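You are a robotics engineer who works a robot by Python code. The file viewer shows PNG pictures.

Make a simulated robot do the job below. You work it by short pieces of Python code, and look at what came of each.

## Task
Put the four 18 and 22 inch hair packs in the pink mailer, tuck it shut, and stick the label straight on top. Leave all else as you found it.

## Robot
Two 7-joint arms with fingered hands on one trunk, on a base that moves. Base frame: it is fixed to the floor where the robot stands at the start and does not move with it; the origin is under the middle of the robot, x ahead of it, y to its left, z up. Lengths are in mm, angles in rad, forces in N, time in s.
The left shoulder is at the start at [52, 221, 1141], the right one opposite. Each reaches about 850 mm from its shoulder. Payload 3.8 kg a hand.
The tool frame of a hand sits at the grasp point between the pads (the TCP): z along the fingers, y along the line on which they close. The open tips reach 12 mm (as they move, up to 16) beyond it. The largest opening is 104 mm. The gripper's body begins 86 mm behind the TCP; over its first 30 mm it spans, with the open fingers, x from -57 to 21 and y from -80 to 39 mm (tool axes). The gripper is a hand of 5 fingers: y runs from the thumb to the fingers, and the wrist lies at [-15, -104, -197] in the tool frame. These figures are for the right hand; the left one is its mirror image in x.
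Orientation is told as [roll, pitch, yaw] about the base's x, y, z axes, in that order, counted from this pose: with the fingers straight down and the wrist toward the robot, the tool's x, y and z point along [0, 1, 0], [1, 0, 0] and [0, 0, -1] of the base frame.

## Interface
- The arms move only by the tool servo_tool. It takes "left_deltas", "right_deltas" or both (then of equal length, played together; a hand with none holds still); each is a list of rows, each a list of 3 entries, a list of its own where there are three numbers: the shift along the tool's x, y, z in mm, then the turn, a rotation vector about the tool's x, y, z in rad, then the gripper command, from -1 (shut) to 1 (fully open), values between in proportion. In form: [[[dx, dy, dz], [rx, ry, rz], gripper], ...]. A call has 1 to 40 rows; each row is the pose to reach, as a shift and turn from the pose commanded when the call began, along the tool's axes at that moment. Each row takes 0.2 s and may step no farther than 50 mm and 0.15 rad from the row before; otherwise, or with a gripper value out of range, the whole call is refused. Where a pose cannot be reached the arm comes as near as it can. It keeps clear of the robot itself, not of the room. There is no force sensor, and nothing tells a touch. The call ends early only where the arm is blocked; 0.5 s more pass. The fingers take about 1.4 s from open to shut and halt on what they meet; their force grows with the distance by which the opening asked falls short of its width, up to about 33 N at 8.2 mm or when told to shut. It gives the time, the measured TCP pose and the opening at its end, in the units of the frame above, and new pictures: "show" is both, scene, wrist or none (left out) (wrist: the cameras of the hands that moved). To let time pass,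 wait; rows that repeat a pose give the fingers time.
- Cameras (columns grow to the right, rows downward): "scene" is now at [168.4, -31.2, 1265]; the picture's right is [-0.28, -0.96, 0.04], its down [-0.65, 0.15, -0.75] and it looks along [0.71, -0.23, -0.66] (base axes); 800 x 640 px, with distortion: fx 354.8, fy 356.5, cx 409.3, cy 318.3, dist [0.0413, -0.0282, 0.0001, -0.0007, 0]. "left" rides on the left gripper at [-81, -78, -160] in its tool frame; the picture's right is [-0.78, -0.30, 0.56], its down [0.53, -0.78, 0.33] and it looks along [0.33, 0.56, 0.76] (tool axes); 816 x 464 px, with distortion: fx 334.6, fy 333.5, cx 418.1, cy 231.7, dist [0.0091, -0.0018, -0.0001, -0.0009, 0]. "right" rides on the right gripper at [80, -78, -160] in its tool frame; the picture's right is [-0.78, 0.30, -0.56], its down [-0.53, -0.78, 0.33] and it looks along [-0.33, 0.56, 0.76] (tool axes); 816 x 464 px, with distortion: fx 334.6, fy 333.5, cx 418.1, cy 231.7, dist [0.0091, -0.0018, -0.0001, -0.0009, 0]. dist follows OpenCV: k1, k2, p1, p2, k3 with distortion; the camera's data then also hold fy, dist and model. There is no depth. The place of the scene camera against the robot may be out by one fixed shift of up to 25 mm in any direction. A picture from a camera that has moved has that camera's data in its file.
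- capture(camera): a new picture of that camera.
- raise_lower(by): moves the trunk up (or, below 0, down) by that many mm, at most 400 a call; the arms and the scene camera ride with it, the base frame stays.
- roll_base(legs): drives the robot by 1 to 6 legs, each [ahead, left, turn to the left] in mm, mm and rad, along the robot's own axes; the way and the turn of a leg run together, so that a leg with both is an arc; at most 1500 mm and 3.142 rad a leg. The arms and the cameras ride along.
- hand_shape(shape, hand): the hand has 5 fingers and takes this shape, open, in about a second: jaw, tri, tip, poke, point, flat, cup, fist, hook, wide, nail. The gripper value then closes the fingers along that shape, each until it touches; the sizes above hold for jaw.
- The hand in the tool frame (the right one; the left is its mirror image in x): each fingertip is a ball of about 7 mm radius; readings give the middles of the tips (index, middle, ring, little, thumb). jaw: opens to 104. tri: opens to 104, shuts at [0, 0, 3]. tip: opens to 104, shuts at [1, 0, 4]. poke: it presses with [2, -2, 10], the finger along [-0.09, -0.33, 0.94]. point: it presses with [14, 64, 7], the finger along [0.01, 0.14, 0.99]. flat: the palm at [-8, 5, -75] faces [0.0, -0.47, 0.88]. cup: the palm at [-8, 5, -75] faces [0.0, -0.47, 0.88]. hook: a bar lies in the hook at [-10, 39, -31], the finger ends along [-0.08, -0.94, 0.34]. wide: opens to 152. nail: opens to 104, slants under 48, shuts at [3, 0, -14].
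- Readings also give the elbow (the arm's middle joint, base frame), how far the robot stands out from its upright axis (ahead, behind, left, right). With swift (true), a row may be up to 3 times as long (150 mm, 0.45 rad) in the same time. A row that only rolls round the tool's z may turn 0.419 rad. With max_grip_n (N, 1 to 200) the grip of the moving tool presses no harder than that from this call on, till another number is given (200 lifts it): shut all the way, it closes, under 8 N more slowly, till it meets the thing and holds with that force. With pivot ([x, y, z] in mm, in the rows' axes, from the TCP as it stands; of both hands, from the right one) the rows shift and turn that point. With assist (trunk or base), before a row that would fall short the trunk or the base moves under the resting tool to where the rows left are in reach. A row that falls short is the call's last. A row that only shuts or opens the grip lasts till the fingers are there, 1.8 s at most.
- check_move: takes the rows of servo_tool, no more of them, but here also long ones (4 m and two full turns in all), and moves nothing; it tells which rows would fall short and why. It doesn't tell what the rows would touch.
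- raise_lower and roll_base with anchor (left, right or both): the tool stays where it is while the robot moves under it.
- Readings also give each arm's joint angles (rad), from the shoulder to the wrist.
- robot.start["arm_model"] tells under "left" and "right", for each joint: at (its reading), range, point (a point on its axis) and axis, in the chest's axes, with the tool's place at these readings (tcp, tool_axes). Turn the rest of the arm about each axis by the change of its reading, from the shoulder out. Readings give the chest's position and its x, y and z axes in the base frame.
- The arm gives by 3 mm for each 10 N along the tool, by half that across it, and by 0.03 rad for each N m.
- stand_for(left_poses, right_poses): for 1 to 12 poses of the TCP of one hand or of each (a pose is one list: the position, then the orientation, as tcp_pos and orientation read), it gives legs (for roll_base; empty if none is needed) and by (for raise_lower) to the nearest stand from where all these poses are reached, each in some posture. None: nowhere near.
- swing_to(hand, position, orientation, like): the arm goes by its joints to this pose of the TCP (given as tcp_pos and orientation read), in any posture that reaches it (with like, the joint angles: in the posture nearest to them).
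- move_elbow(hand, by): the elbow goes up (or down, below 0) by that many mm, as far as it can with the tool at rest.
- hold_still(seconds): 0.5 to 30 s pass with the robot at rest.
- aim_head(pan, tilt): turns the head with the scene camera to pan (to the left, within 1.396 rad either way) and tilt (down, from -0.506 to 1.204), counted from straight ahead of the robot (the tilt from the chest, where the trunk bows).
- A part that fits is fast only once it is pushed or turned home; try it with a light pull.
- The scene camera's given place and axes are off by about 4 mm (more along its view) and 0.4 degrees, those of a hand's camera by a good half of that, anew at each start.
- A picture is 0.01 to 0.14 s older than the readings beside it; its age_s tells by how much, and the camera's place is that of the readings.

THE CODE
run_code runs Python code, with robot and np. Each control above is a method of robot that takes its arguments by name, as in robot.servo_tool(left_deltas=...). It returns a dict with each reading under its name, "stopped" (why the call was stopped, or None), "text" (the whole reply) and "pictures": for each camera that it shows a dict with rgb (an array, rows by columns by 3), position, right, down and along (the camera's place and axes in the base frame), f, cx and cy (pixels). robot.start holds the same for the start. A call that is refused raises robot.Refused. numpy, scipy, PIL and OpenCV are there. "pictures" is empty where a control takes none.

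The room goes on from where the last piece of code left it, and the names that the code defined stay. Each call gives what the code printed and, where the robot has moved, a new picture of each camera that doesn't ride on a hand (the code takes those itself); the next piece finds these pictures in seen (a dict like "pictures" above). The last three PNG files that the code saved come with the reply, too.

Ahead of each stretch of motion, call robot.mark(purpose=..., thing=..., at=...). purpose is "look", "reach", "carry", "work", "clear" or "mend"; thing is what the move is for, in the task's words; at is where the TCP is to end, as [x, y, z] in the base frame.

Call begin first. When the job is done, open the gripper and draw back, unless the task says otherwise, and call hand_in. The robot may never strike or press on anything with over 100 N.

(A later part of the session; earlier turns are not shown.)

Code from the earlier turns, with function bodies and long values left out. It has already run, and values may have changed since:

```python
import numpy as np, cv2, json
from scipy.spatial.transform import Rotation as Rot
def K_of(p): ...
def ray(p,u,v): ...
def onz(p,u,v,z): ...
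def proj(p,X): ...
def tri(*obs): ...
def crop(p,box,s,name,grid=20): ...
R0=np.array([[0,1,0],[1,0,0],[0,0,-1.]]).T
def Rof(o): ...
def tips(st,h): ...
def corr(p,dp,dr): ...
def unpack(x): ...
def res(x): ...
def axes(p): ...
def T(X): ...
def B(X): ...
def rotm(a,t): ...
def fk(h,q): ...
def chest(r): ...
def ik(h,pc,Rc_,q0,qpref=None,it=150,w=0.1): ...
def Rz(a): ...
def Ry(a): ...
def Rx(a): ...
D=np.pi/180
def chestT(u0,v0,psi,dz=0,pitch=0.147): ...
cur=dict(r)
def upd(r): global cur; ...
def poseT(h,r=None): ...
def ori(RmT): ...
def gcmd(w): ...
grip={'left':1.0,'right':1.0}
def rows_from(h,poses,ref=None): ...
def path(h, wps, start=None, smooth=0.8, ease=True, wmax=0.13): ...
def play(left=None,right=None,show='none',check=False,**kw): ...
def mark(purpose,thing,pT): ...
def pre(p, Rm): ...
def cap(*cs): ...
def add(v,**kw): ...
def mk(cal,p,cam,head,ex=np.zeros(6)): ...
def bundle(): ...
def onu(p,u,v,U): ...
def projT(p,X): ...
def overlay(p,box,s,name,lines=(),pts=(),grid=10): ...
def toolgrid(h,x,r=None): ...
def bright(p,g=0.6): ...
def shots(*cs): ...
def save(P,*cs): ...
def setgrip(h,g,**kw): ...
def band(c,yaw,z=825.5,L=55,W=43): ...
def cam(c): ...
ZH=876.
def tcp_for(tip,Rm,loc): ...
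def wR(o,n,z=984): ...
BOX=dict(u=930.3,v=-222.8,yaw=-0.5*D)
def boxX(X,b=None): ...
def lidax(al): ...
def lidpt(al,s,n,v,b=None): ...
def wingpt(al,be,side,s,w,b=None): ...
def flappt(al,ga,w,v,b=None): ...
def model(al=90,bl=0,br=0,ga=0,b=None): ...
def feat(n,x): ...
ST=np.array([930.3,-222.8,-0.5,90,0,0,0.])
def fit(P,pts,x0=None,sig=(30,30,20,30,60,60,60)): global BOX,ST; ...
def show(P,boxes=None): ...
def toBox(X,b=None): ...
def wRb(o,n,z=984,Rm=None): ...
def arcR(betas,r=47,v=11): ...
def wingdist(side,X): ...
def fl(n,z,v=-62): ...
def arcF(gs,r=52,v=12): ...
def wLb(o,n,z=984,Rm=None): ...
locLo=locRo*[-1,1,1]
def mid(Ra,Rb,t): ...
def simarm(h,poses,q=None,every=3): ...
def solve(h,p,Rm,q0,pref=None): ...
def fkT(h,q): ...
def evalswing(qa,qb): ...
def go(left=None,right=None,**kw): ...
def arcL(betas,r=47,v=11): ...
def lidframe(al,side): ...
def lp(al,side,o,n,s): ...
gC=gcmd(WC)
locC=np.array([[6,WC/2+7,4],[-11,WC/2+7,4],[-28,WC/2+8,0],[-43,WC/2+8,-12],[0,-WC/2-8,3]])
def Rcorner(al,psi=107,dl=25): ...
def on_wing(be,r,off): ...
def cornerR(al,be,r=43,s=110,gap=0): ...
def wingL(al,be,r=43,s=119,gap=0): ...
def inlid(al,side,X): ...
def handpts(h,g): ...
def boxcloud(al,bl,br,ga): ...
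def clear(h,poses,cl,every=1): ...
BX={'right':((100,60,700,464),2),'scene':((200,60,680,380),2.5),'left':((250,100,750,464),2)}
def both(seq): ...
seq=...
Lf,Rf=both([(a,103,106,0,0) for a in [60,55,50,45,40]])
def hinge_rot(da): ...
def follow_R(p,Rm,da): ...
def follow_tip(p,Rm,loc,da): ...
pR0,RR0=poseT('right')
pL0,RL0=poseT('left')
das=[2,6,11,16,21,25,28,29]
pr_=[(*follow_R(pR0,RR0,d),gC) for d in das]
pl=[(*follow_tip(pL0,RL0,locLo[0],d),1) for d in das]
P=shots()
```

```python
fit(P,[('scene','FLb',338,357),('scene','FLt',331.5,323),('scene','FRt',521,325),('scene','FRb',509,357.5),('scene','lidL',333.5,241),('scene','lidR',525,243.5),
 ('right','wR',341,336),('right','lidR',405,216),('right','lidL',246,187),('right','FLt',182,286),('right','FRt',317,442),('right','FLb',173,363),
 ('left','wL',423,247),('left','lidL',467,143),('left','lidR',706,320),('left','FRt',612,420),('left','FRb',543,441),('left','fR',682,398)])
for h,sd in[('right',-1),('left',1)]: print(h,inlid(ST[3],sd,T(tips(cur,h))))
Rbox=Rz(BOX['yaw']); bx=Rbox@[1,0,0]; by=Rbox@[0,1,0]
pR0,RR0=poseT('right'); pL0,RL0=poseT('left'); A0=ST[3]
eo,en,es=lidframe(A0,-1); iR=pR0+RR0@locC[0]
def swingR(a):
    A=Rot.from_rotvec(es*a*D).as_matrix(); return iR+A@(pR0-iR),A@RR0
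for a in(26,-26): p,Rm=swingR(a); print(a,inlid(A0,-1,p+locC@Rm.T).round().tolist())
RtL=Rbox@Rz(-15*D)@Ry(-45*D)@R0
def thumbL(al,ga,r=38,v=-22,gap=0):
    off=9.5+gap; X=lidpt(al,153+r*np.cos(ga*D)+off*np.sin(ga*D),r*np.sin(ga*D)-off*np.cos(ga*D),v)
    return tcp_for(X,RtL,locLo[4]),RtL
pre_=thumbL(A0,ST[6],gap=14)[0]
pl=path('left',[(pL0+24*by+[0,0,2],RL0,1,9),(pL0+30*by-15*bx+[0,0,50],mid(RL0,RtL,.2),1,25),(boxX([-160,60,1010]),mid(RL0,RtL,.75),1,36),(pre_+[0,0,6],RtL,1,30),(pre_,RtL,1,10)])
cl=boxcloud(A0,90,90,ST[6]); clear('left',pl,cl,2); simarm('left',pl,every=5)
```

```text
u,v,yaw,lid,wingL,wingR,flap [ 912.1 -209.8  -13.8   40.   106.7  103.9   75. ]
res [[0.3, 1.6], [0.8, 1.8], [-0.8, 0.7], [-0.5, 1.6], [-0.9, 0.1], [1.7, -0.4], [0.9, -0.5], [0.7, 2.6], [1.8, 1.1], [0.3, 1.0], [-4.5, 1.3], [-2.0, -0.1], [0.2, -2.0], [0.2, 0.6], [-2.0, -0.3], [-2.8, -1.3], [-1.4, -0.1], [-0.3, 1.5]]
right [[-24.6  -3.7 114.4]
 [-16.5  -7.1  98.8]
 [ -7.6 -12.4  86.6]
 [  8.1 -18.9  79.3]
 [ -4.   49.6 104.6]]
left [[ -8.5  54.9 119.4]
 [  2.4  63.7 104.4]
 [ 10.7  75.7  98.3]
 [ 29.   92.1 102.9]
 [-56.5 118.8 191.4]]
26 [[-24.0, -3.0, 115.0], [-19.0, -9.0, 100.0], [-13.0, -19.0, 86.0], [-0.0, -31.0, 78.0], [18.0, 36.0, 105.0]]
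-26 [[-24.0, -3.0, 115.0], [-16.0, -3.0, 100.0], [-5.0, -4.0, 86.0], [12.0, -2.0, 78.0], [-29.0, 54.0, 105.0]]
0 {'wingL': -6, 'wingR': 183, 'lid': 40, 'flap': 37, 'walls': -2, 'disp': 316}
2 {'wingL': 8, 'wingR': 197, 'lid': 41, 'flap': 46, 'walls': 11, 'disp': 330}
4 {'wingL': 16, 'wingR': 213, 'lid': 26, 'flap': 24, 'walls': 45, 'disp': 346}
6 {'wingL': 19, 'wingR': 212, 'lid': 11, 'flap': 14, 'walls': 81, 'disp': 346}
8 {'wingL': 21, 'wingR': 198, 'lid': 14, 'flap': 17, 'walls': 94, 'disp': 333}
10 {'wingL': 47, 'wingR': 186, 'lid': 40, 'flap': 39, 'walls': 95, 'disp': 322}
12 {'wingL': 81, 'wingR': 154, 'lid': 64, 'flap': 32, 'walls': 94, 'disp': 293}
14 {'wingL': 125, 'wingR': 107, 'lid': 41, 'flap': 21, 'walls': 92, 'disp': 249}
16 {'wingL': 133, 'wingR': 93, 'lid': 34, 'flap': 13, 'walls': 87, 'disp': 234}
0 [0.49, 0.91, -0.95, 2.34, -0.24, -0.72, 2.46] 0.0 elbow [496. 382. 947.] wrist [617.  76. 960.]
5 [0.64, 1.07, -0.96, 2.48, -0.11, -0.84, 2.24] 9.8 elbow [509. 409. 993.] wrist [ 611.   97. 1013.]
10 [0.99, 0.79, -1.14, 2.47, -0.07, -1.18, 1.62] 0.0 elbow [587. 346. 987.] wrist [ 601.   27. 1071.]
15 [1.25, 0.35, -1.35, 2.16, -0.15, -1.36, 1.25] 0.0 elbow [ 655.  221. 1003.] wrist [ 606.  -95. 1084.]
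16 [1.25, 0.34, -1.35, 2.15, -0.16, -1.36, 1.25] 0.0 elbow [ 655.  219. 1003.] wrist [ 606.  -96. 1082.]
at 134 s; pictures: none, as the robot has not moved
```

```python
pl=path('left',[(pL0+25*by+[0,0,2],RL0,1,9),(pL0+42*by+5*bx+[0,0,55],mid(RL0,RtL,.2),1,25),(boxX([-140,70,1015]),mid(RL0,RtL,.72),1,36),(pre_+[0,0,8],RtL,1,30),(pre_,RtL,1,10)])
clear('left',pl,cl,2)
pr_=[(*swingR(a),gC) for a in (3,9,15,21,26,28)]
def handgap(Lp,Rp):
    out=[]
    for i in range(max(len(Lp),len(Rp))):
        a=Lp[min(i,len(Lp)-1)];b=Rp[min(i,len(Rp)-1)]
        Ha=handpts('left',a[2]);Hb=handpts('right',b[2]); Xa=a[0]+Ha[:,:3]@a[1].T; Xb=b[0]+Hb[:,:3]@b[1].T
        out.append(int((np.linalg.norm(Xa[:,None]-Xb[None],axis=2)-Ha[:,3,None]-Hb[None,:,3]).min()))
    return out
seq=[(40,78),(39,88),(37,98),(35,106),(32,111),(28,111),(24,111),(20,111)]
Lf=[(*thumbL(a,g),1) for a,g in seq]; Rf=[(*follow_R(*swingR(28),A0-a),gC) for a,g in seq]
print(handgap(pl,pr_),handgap(Lf,Rf))
n=len(pl); print(play(left=pl+Lf,right=pr_+[pr_[-1]]*(n-len(pr_))+Rf+[(*follow_R(*swingR(28),A0-a),gC) for a in(14,8,2,-1)],check=True))
clear('right',[(*follow_R(*swingR(28),A0-a),gC) for a in(40,20,0)],boxcloud(0,90,90,90))
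```

```text
0 {'wingL': -6, 'wingR': 183, 'lid': 40, 'flap': 37, 'walls': -2, 'disp': 316}
2 {'wingL': 8, 'wingR': 198, 'lid': 41, 'flap': 46, 'walls': 11, 'disp': 330}
4 {'wingL': 22, 'wingR': 214, 'lid': 27, 'flap': 34, 'walls': 49, 'disp': 347}
6 {'wingL': 24, 'wingR': 216, 'lid': 21, 'flap': 25, 'walls': 87, 'disp': 350}
8 {'wingL': 30, 'wingR': 200, 'lid': 28, 'flap': 30, 'walls': 88, 'disp': 335}
10 {'wingL': 55, 'wingR': 186, 'lid': 52, 'flap': 30, 'walls': 93, 'disp': 323}
12 {'wingL': 88, 'wingR': 150, 'lid': 50, 'flap': 27, 'walls': 94, 'disp': 289}
14 {'wingL': 125, 'wingR': 104, 'lid': 37, 'flap': 20, 'walls': 94, 'disp': 246}
16 {'wingL': 133, 'wingR': 93, 'lid': 34, 'flap': 13, 'walls': 87, 'disp': 234}
[188, 197, 203, 208, 212, 214, 208, 199, 187, 175, 163, 145, 120, 95, 75, 65, 62] [51, 45, 41, 39, 39, 37, 36, 36]
every row is in reach
left fingertips at the last pose, as now bent (base frame): [[703.0, -489.0, 963.0], [721.0, -483.0, 971.0], [731.0, -471.0, 975.0], [732.0, -449.0, 986.0], [655.0, -427.0, 889.0]]
right fingertips at the last pose, as now bent (base frame): [[653.0, -504.0, 878.0], [663.0, -516.0, 885.0], [670.0, -529.0, 894.0], [671.0, -542.0, 908.0], [638.0, -547.0, 841.0]]
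0 {'wingL': 208, 'wingR': 36, 'lid': 36, 'flap': 60, 'walls': 34, 'disp': 83}
1 {'wingL': 198, 'wingR': 10, 'lid': 10, 'flap': 39, 'walls': 1, 'disp': 60}
2 {'wingL': 194, 'wingR': 10, 'lid': -4, 'flap': 27, 'walls': 1, 'disp': 43}
at 134 s; pictures: scene
```

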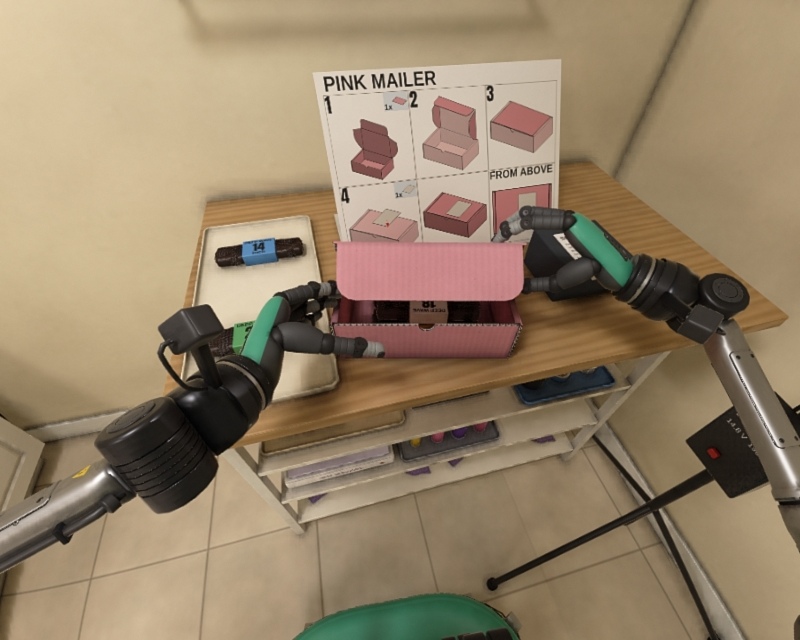

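```python
pr_=[(*swingR(a),gC) for a in (3,10,18,26,32,35)]
mark('reach','the front flap of the pink mailer',pre_)
go(left=pl,right=pr_)
P=shots(); ST[4]=90; ST[5]=90
BX={'right':((100,60,700,464),2),'scene':((200,120,720,440),2.3),'left':((200,60,816,464),2)}
show(P,BX)
```

```text
left 17 rows; at [ 784.9 -212.8 1015.1] err [-0.8 -0.5 -0.6] rot err 0.007 open 101.8 elbow [ 659.6  217.9 1009.1] q [1.276, 0.346, -1.377, 2.149, -0.147, -1.365, 1.274]
right 17 rows; at [ 799.4 -300.7  939.4] err [ 1.4 -0.1  0.3] rot err 0.006 open 43.2 elbow [ 432.1 -478.1  947.8] q [0.571, 0.791, -0.129, 1.613, 1.941, -1.344, -0.813]
at 138 s; pictures: scene, right_o.png, scene_o.png, left_o.png
```

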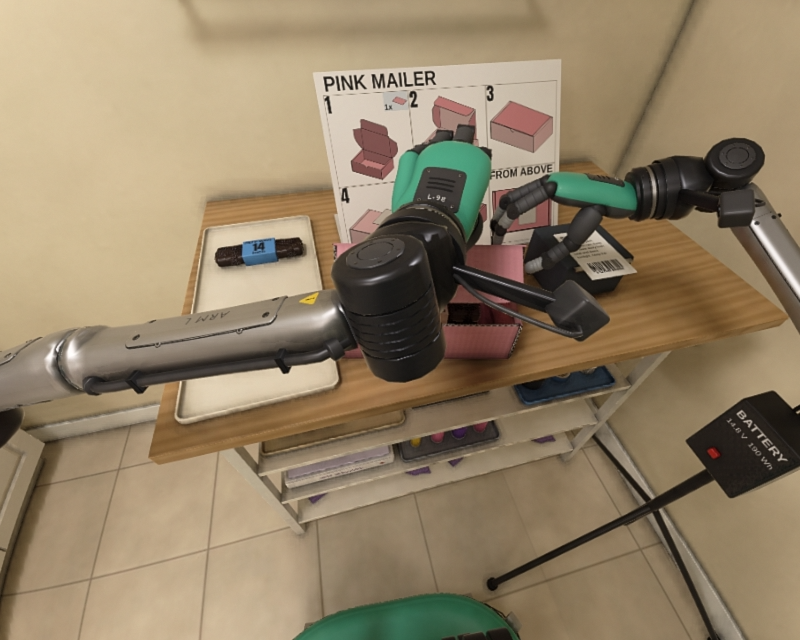

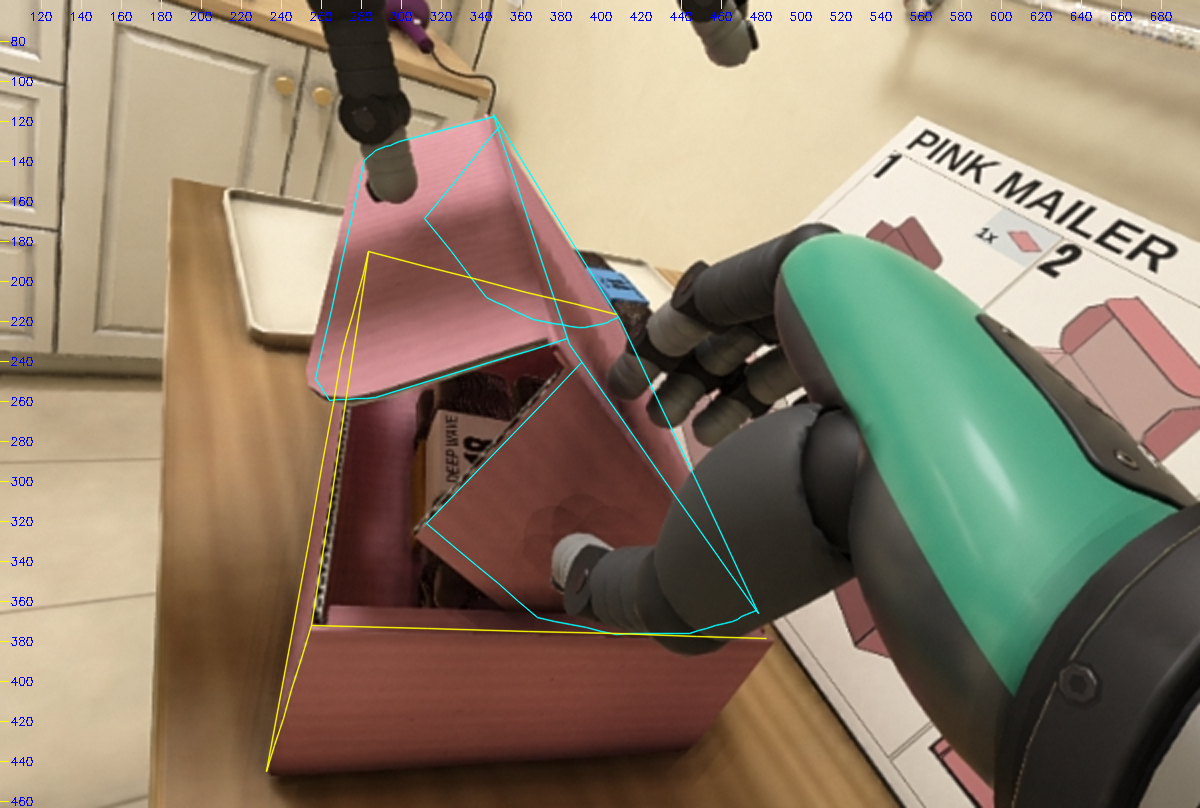

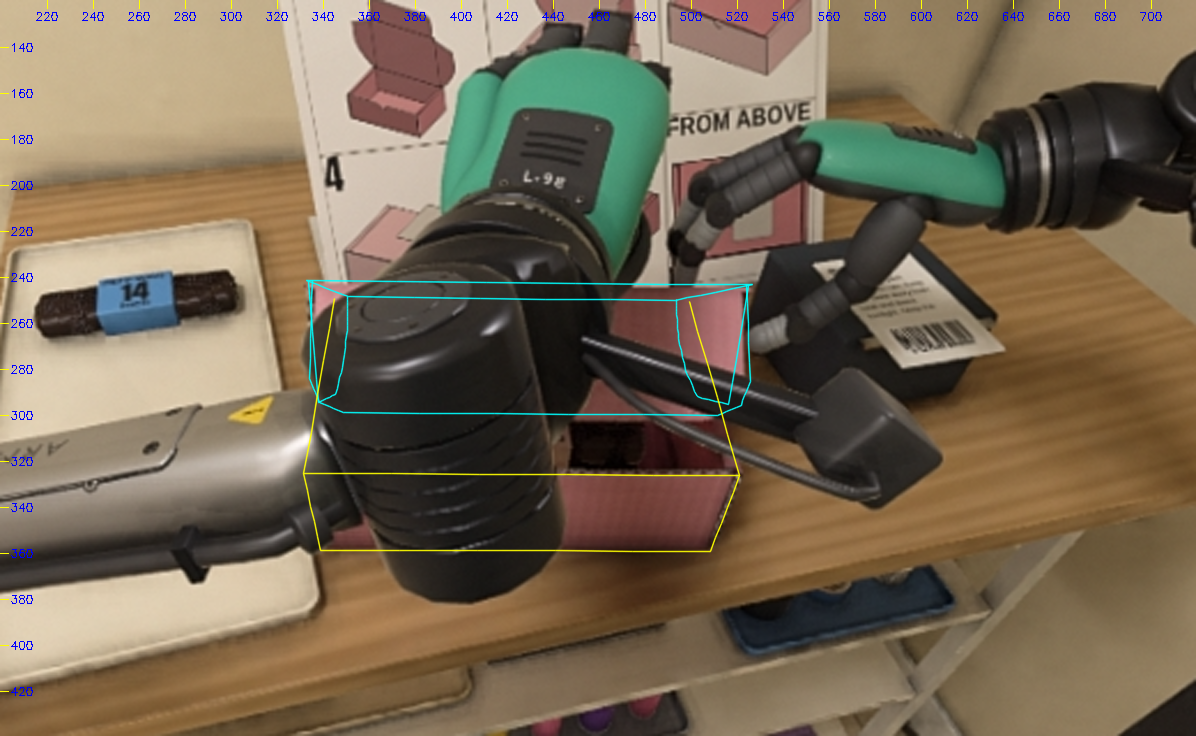

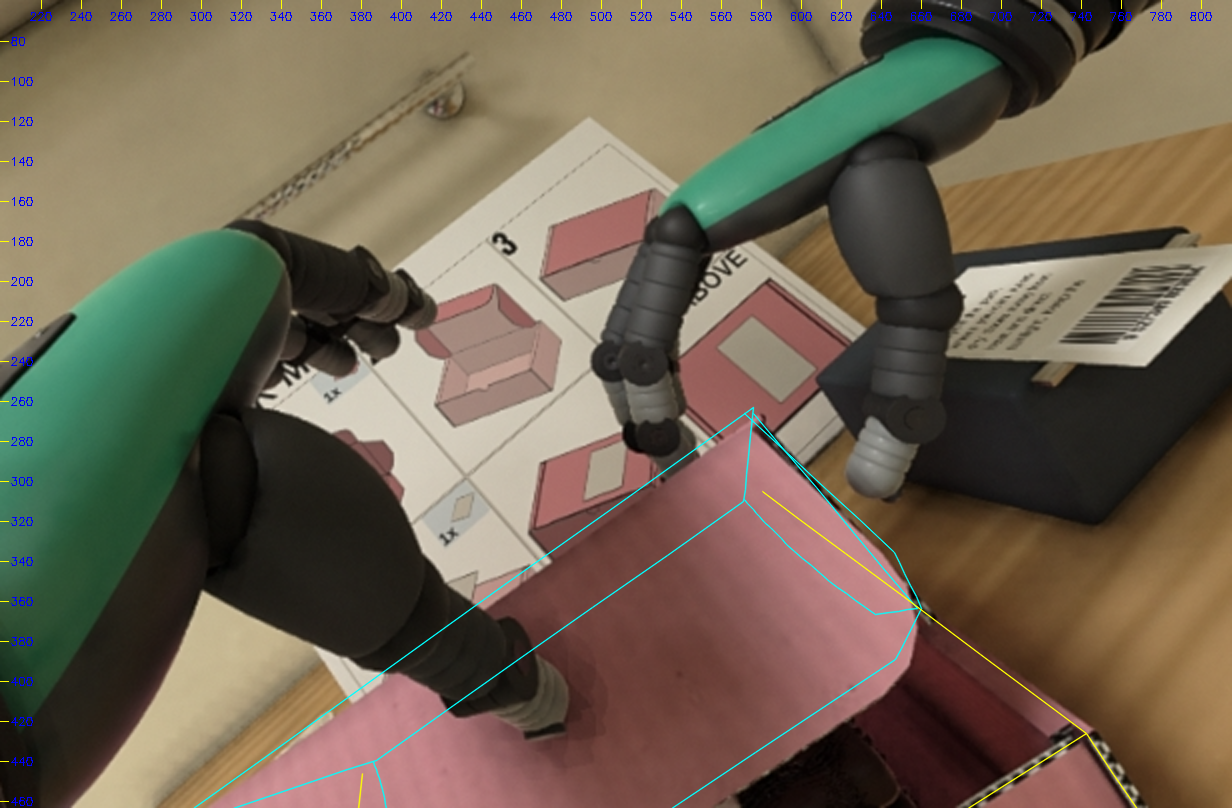

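```python
import inspect
P=shots('scene','left','right')
save(P,'scene','left','right')
print(ST, BOX, grip, gC)
for h in ('left','right'):
    p,R=poseT(h); print(h,p.round(1)); print(R.round(3))
```

```text
[ 912.1 -209.8  -13.8   40.    90.    90.    75. ] {'u': np.float64(912.0751027840538), 'v': np.float64(-209.7559242511236), 'yaw': np.float64(-0.24083933775339858)} {'left': 1.0, 'right': -0.17307692307692313} -0.17307692307692313
left [ 784.9 -212.8 1015.1]
[[ 0.5  0.6  0.6]
 [ 0.9 -0.3 -0.3]
 [ 0.   0.7 -0.7]]
right [ 799.4 -300.7  939.4]
[[-0.9  0.5  0. ]
 [ 0.4  0.7  0.6]
 [ 0.3  0.5 -0.8]]
at 138 s; pictures: scene.png, left.png, right.png
```

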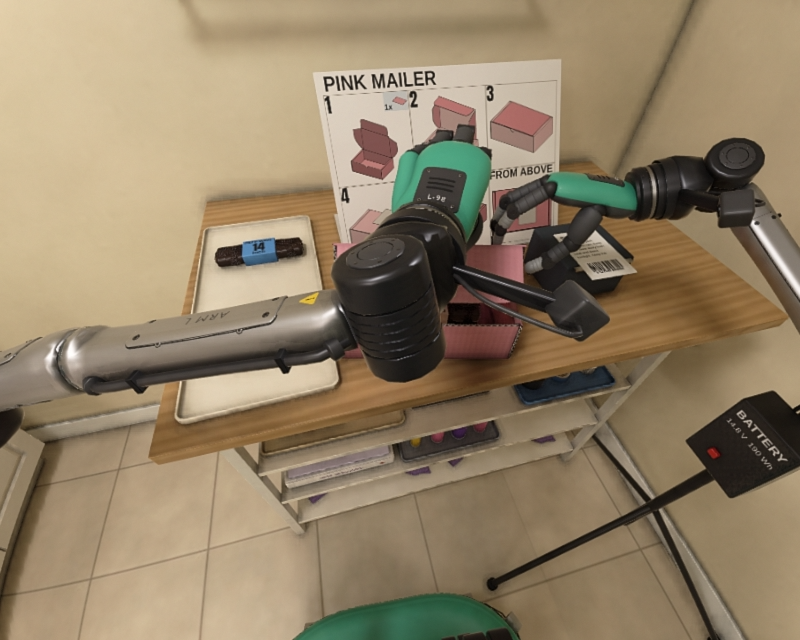

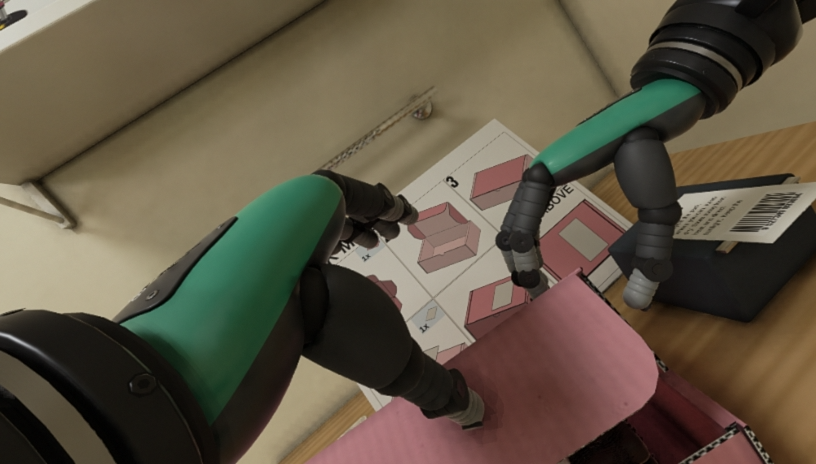

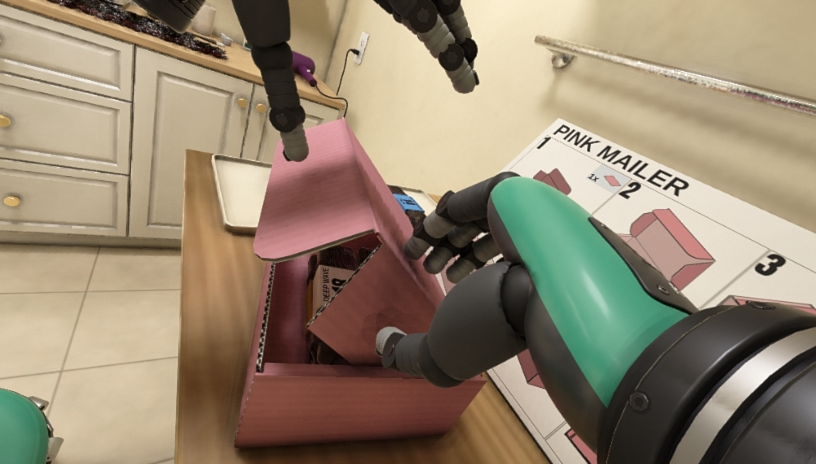

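```python
show(P)
seq=[(39,70),(39,78),(38.5,88),(37,98),(35,106),(32,111),(28,111),(24,111),(20,111)]
pL,RL_=poseT('left'); pR,RR_=poseT('right')
print('thumb now',toBox(T(tips(cur,'left')[4])))
for a,g in seq:
    print(a,g,'flap tip',toBox(flappt(a,g,67,0)).round(1),'thumb tcp',thumbL(a,g)[0].round(1),'thumb box',toBox(thumbL(a,g)[0]+RtL@locLo[4]).round(1))
Ls=[(*thumbL(a,g),1) for a,g in seq]
Rs=[(*follow_R(pR,RR_,39-a),gC) for a,g in seq]
print([np.round(r[0],1) for r in Rs])
print(play(left=Ls,right=Rs,check=True))
```

```text
thumb now [-162.2  -21.9  971.5]
39 70 flap tip [-176.3   -0.   937.8] thumb tcp [ 790.9 -213.6 1004.7] thumb box [-156.4  -22.   960.9]
39 78 flap tip [-171.    -0.   930.1] thumb tcp [ 792.8 -214.   999.6] thumb box [-154.4  -22.   955.8]
38.5 88 flap tip [-163.3    0.   920.3] thumb tcp [ 795.5 -214.7  992.4] thumb box [-151.6  -22.   948.5]
37 98 flap tip [-154.7    0.   909.5] thumb tcp [ 798.1 -215.4  983.3] thumb box [-148.9  -22.   939.4]
35 106 flap tip [-147.1   -0.   900.4] thumb tcp [ 800.3 -215.9  974.8] thumb box [-146.7  -22.   930.9]
32 111 flap tip [-142.5    0.   891.3] thumb tcp [ 800.7 -216.   965.4] thumb box [-146.3  -22.   921.6]
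28 111 flap tip [-143.3    0.   881.3] thumb tcp [ 797.9 -215.3  955.1] thumb box [-149.2  -22.   911.3]
24 111 flap tip [-143.3   -0.   871.3] thumb tcp [ 795.9 -214.8  944.6] thumb box [-151.2  -22.   900.8]
20 111 flap tip [-142.6   -0.   861.3] thumb tcp [ 794.6 -214.5  934. ] thumb box [-152.6  -22.   890.2]
[array([ 799.4, -300.7,  939.4]), array([ 799.4, -300.7,  939.4]), array([ 798.9, -300.6,  938.6]), array([ 797.3, -300.2,  936.3]), array([ 795.3, -299.7,  933.1]), array([ 792.5, -299. ,  928.2]), array([ 789.2, -298.2,  921.5]), array([ 786.4, -297.5,  914.5]), array([ 784. , -296.9,  907.4])]
every row is in reach
left fingertips at the last pose, as now bent (base frame): [[708.0, -493.0, 972.0], [722.0, -483.0, 972.0], [731.0, -470.0, 975.0], [733.0, -448.0, 987.0], [656.0, -428.0, 889.0]]
right fingertips at the last pose, as now bent (base frame): [[660.0, -509.0, 922.0], [672.0, -521.0, 923.0], [682.0, -534.0, 927.0], [688.0, -548.0, 938.0], [633.0, -548.0, 888.0]]
at 138 s; pictures: scene, right_o.png, scene_o.png, left_o.png
```

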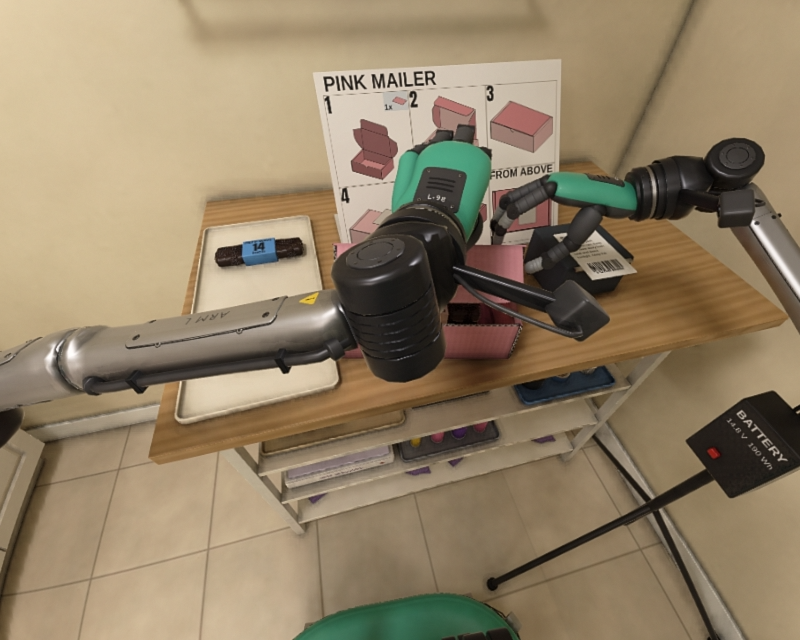

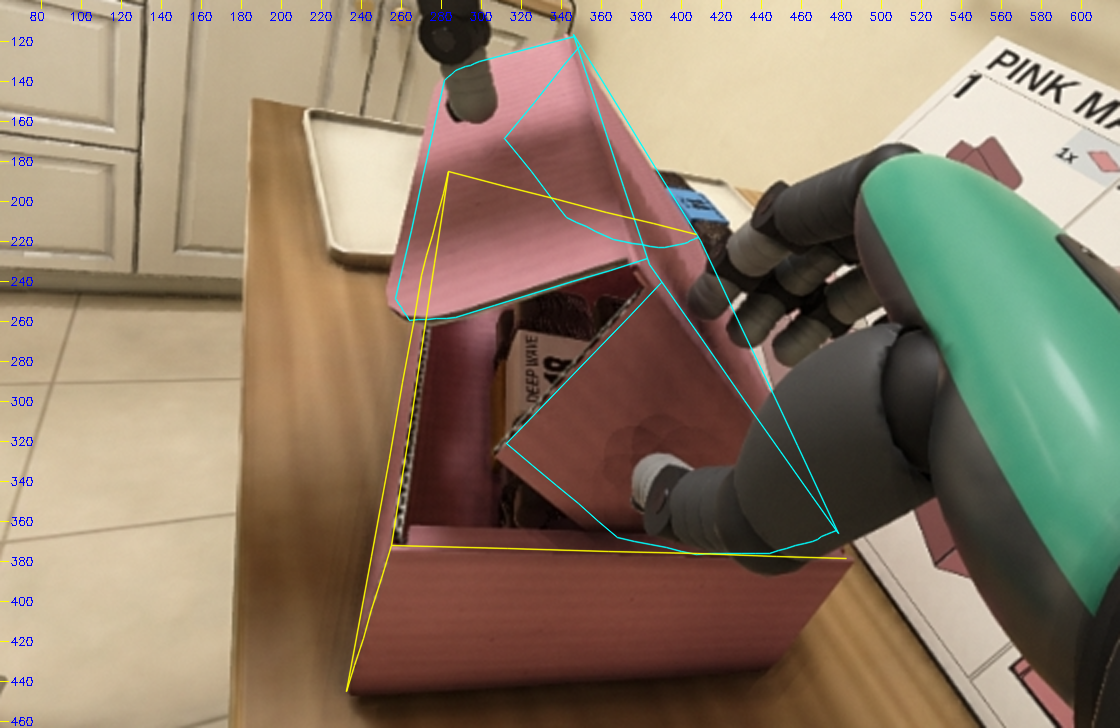

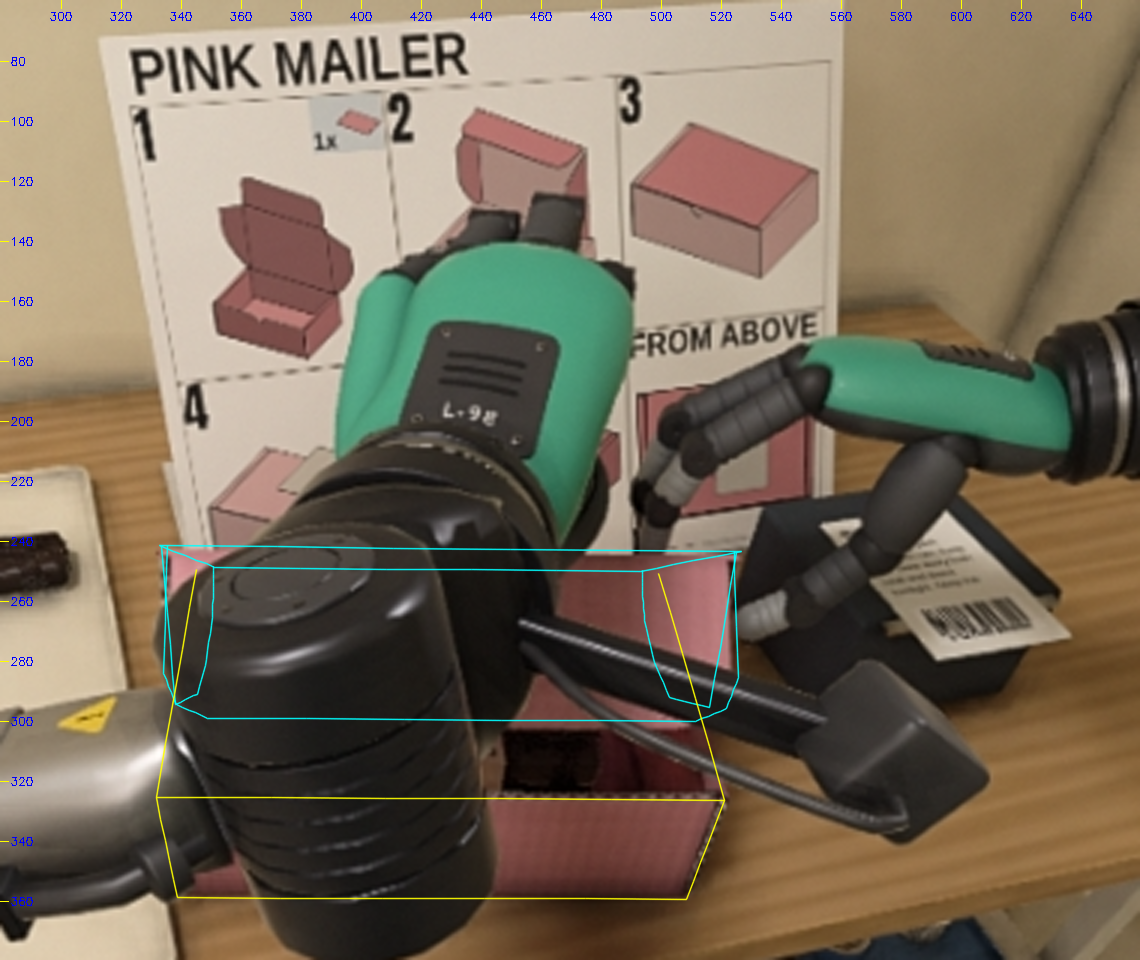

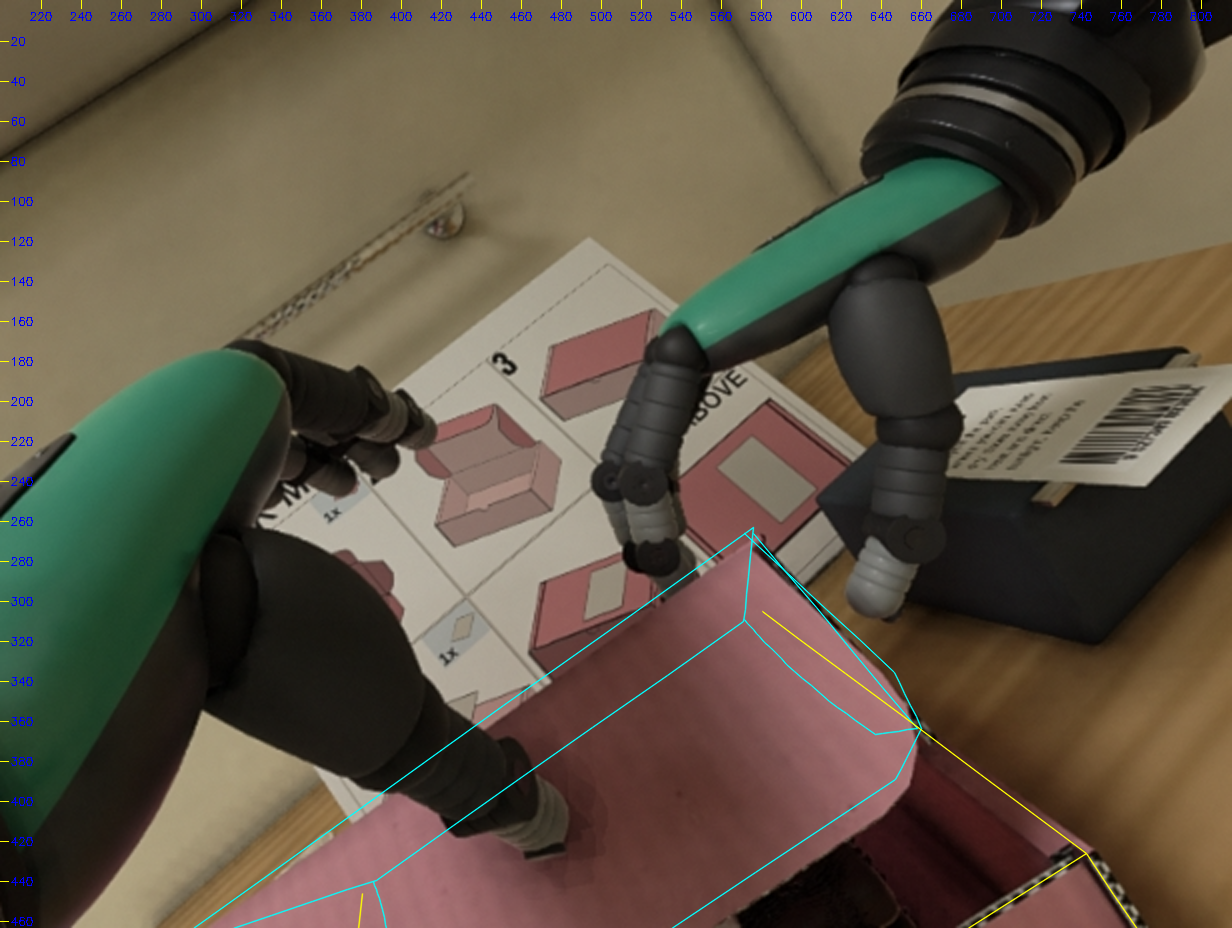

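```python
crop(P['right'],(230,200,430,400),5,'rc.png',grid=20)
```

```text
at 138 s; pictures: rc.png
```

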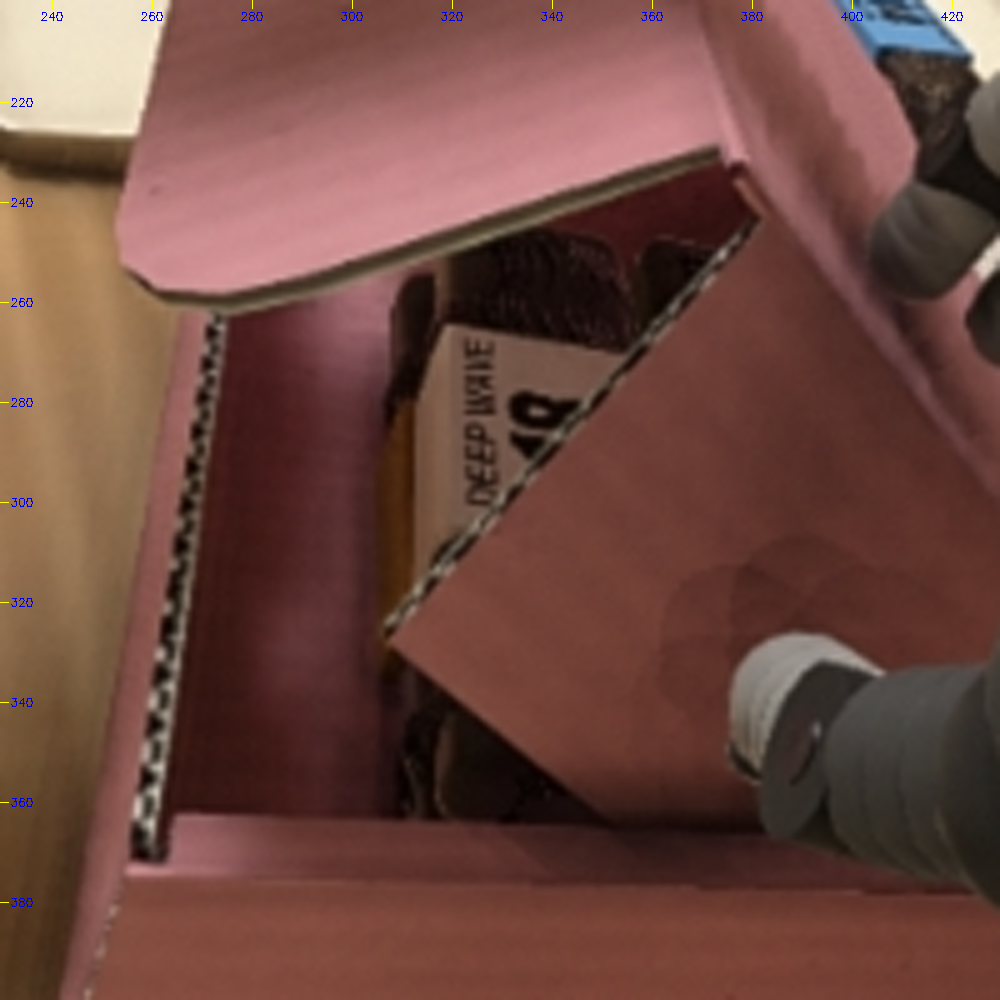

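```python
mark('work','front flap of the pink mailer',Ls[6][0])
r=go(left=Ls[:7],right=Rs[:7])
print(r['stopped'])
ST[3]=28; ST[6]=111
P=shots('scene','left','right')
show(P,{'right':((160,100,560,464),3),'left':((300,100,816,464),2)})
```

```text
left 7 rows; at [ 797.1 -214.7  953.4] err [-0.9  0.6 -1.7] rot err 0.007 open 95.3 elbow [644.8 227.2 986.3] q [1.199, 0.37, -1.468, 2.061, -0.284, -1.26, 1.377]
right 7 rows; at [ 787.9 -297.6  921.5] err [-1.3  0.6  0. ] rot err 0.005 open 44.1 elbow [ 403.2 -476.   933.5] q [0.401, 0.78, -0.03, 1.731, 1.916, -1.257, -1.0]
None
at 140 s; pictures: scene, right_o.png, left_o.png
```

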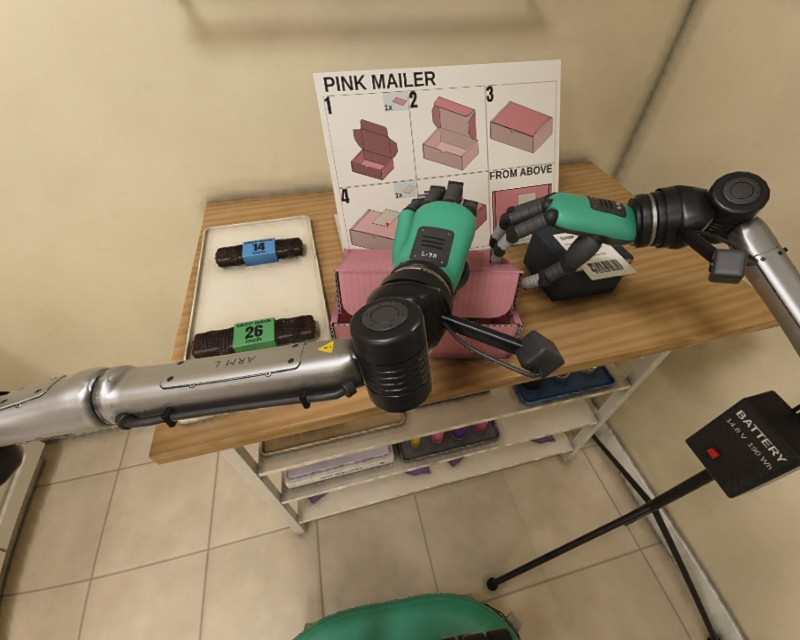

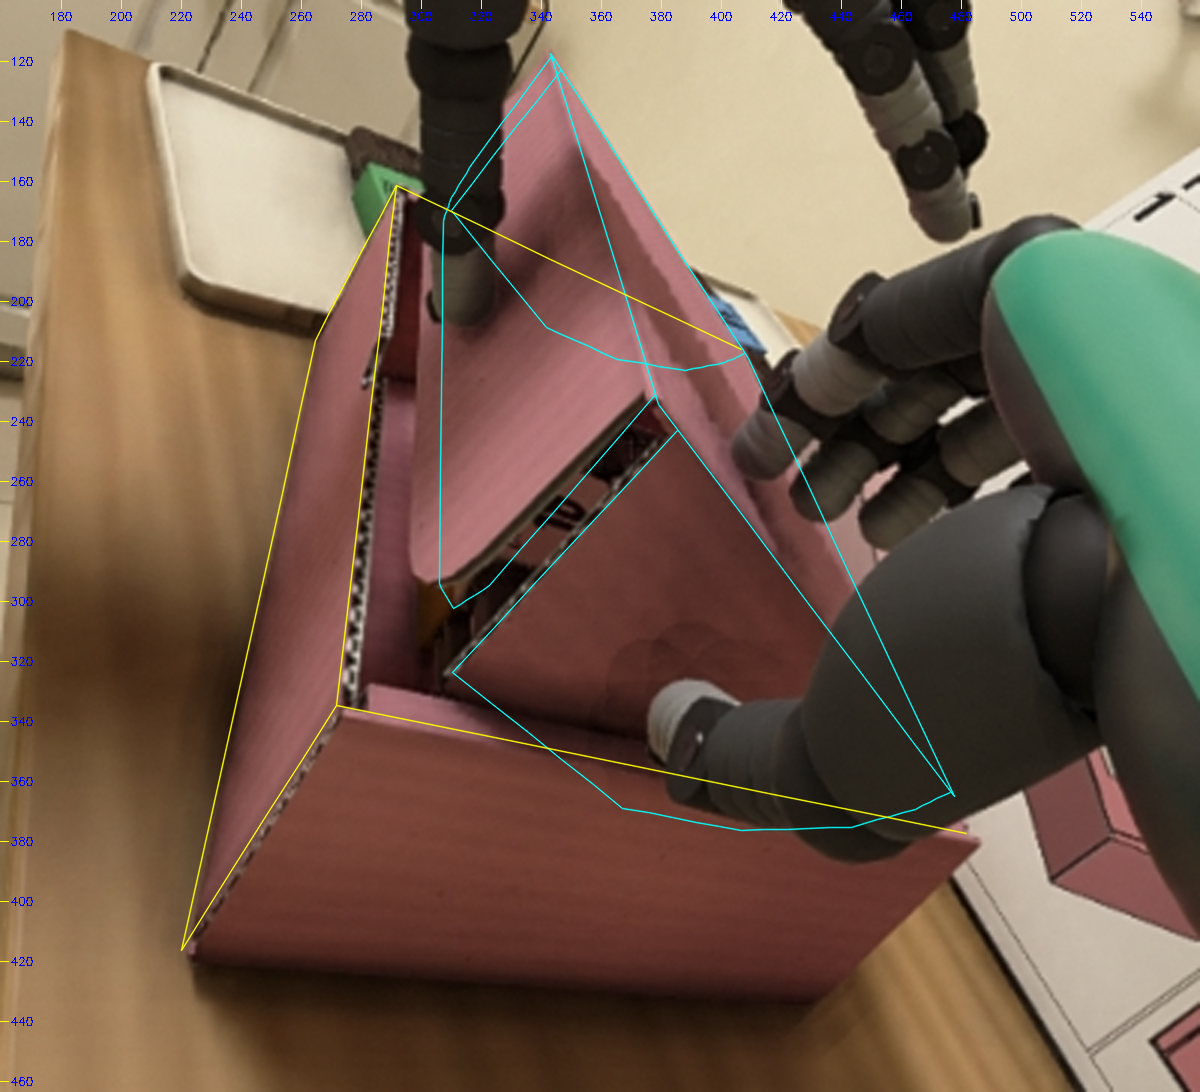

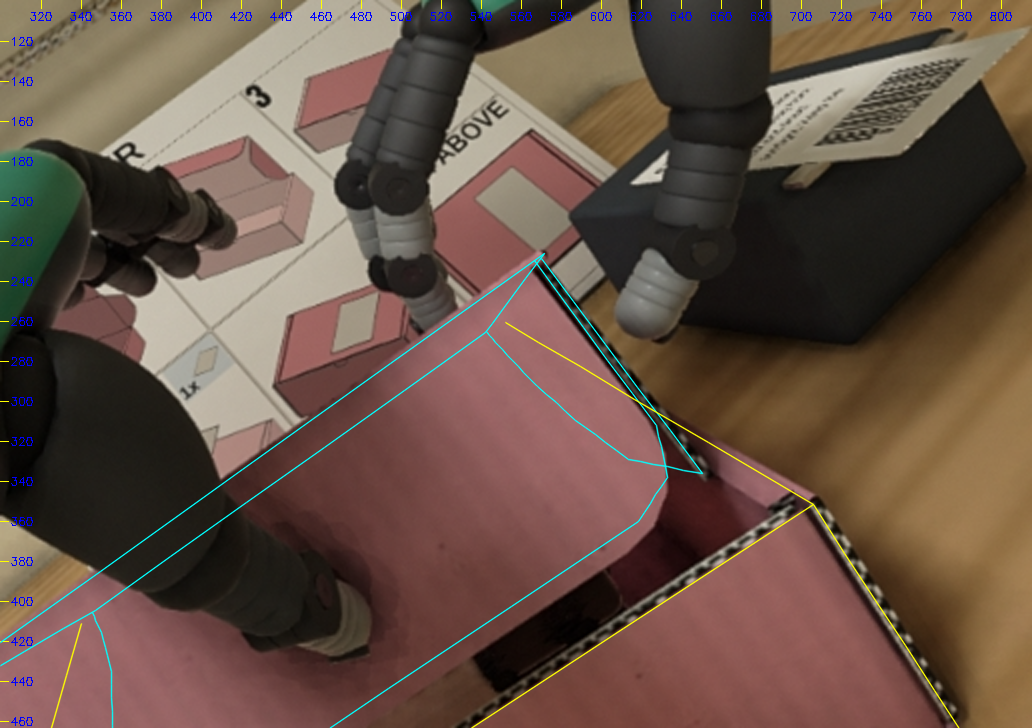

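```python
al=[25,22,19,17.5,14,10,6,3,0.5,-1]
Rs=[(*follow_R(pR,RR_,39-a),gC) for a in al]
Ls=[(*thumbL(a,g),1) for a,g in [(25,113),(22,113),(19,112)]]
p19=Ls[-1][0]
Ls+=path('left',[(p19-bx*14+[0,0,4],None,None,14),(p19-bx*40+[0,0,45],None,None,18)],start=(p19,RtL,1))
print(len(Ls),[toBox(x[0]+x[1]@locLo[4]).round(0) for x in Ls])
for a,x in zip(al,Rs):
    print(a,[toBox(x[0]+x[1]@l).round(0).tolist() for l in locC])
print(clear('right',Rs[-1:],boxcloud(0,90,90,90)))
print(play(left=Ls,right=Rs,check=True))
```

```text
9 [array([-149.,  -22.,  903.]), array([-151.,  -22.,  895.]), array([-152.,  -22.,  887.]), array([-156.,  -22.,  888.]), array([-165.,  -22.,  893.]), array([-174.,  -22.,  904.]), array([-183.,  -22.,  917.]), array([-190.,  -22.,  928.]), array([-192.,  -22.,  932.])]
25 [[-100.0, -89.0, 930.0], [-84.0, -93.0, 929.0], [-67.0, -98.0, 933.0], [-54.0, -108.0, 942.0], [-106.0, -137.0, 897.0]]
22 [[-103.0, -89.0, 925.0], [-86.0, -93.0, 925.0], [-70.0, -98.0, 929.0], [-57.0, -108.0, 939.0], [-107.0, -137.0, 891.0]]
19 [[-105.0, -89.0, 919.0], [-89.0, -93.0, 920.0], [-73.0, -98.0, 925.0], [-60.0, -108.0, 936.0], [-108.0, -137.0, 885.0]]
17.5 [[-107.0, -89.0, 916.0], [-90.0, -93.0, 918.0], [-74.0, -98.0, 923.0], [-62.0, -108.0, 934.0], [-108.0, -137.0, 883.0]]
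14 [[-109.0, -89.0, 910.0], [-92.0, -93.0, 912.0], [-77.0, -98.0, 919.0], [-65.0, -108.0, 930.0], [-108.0, -137.0, 876.0]]
10 [[-111.0, -89.0, 902.0], [-95.0, -93.0, 906.0], [-80.0, -98.0, 913.0], [-69.0, -108.0, 926.0], [-108.0, -137.0, 868.0]]
6 [[-112.0, -89.0, 894.0], [-97.0, -93.0, 899.0], [-82.0, -98.0, 908.0], [-72.0, -108.0, 921.0], [-107.0, -137.0, 861.0]]
3 [[-113.0, -89.0, 888.0], [-98.0, -93.0, 894.0], [-84.0, -98.0, 903.0], [-75.0, -108.0, 917.0], [-106.0, -137.0, 855.0]]
0.5 [[-114.0, -89.0, 883.0], [-98.0, -93.0, 890.0], [-85.0, -98.0, 900.0], [-76.0, -108.0, 913.0], [-105.0, -137.0, 851.0]]
-1 [[-114.0, -89.0, 881.0], [-99.0, -93.0, 887.0], [-85.0, -98.0, 897.0], [-77.0, -108.0, 911.0], [-104.0, -137.0, 848.0]]
0 {'wingL': 193, 'wingR': 14, 'lid': -3, 'flap': 29, 'walls': 5, 'disp': 52}
None
every row is in reach
left fingertips at the last pose, as now bent (base frame): [[675.0, -473.0, 1016.0], [689.0, -462.0, 1016.0], [698.0, -449.0, 1019.0], [700.0, -427.0, 1031.0], [622.0, -407.0, 933.0]]
right fingertips at the last pose, as now bent (base frame): [[654.0, -505.0, 881.0], [664.0, -516.0, 888.0], [672.0, -528.0, 897.0], [674.0, -540.0, 912.0], [636.0, -550.0, 849.0]]
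at 140 s; pictures: scene
```

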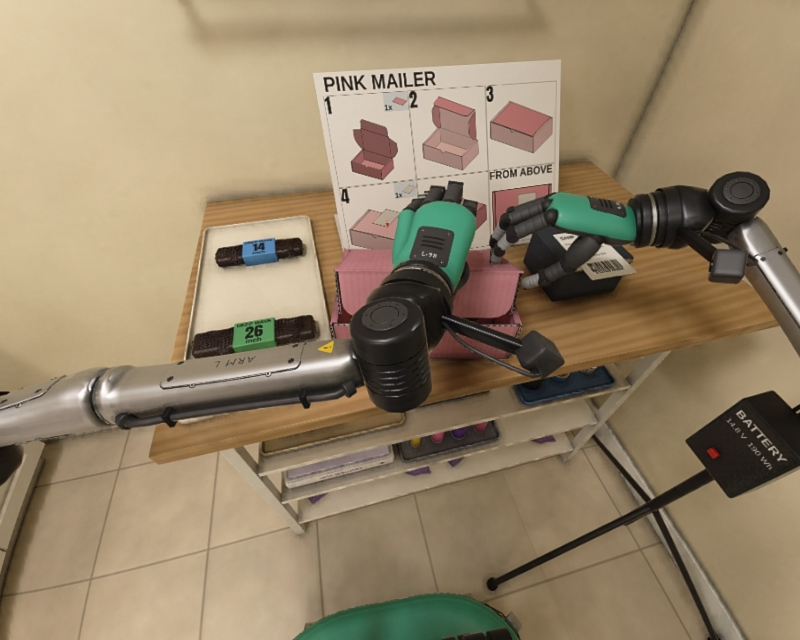

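```python
al=[25,22,19,17.5,14,10,6,3,1,0]
Rs=[(*follow_R(pR,RR_,39-a),gC) for a in al]
mark('work','lid of the pink mailer',Rs[-1][0])
r=go(left=Ls,right=Rs)
print(r['stopped'], toBox(T(tips(cur,'right')[0])))
ST[3]=0; ST[6]=90
P=shots('scene','left','right')
show(P,{'right':((160,60,560,424),3),'left':((300,100,816,464),2),'scene':((280,160,660,400),3)})
```

```text
left 10 rows; at [ 755.5 -204.8  978.3] err [-0.7  0.2  2.1] rot err 0.006 open 101.2 elbow [643.5 228.6 986.7] q [1.194, 0.372, -1.468, 2.208, -0.291, -1.398, 1.335]
right 10 rows; at [ 779.9 -295.   871.8] err [0.3 0.9 1.7] rot err 0.004 open 43.7 elbow [ 347.5 -436.6  892.3] q [0.119, 0.613, 0.134, 1.833, 1.881, -1.154, -1.604]
None [-112.4  -88.4  883.6]
at 143 s; pictures: scene, right_o.png, left_o.png, scene_o.png
```

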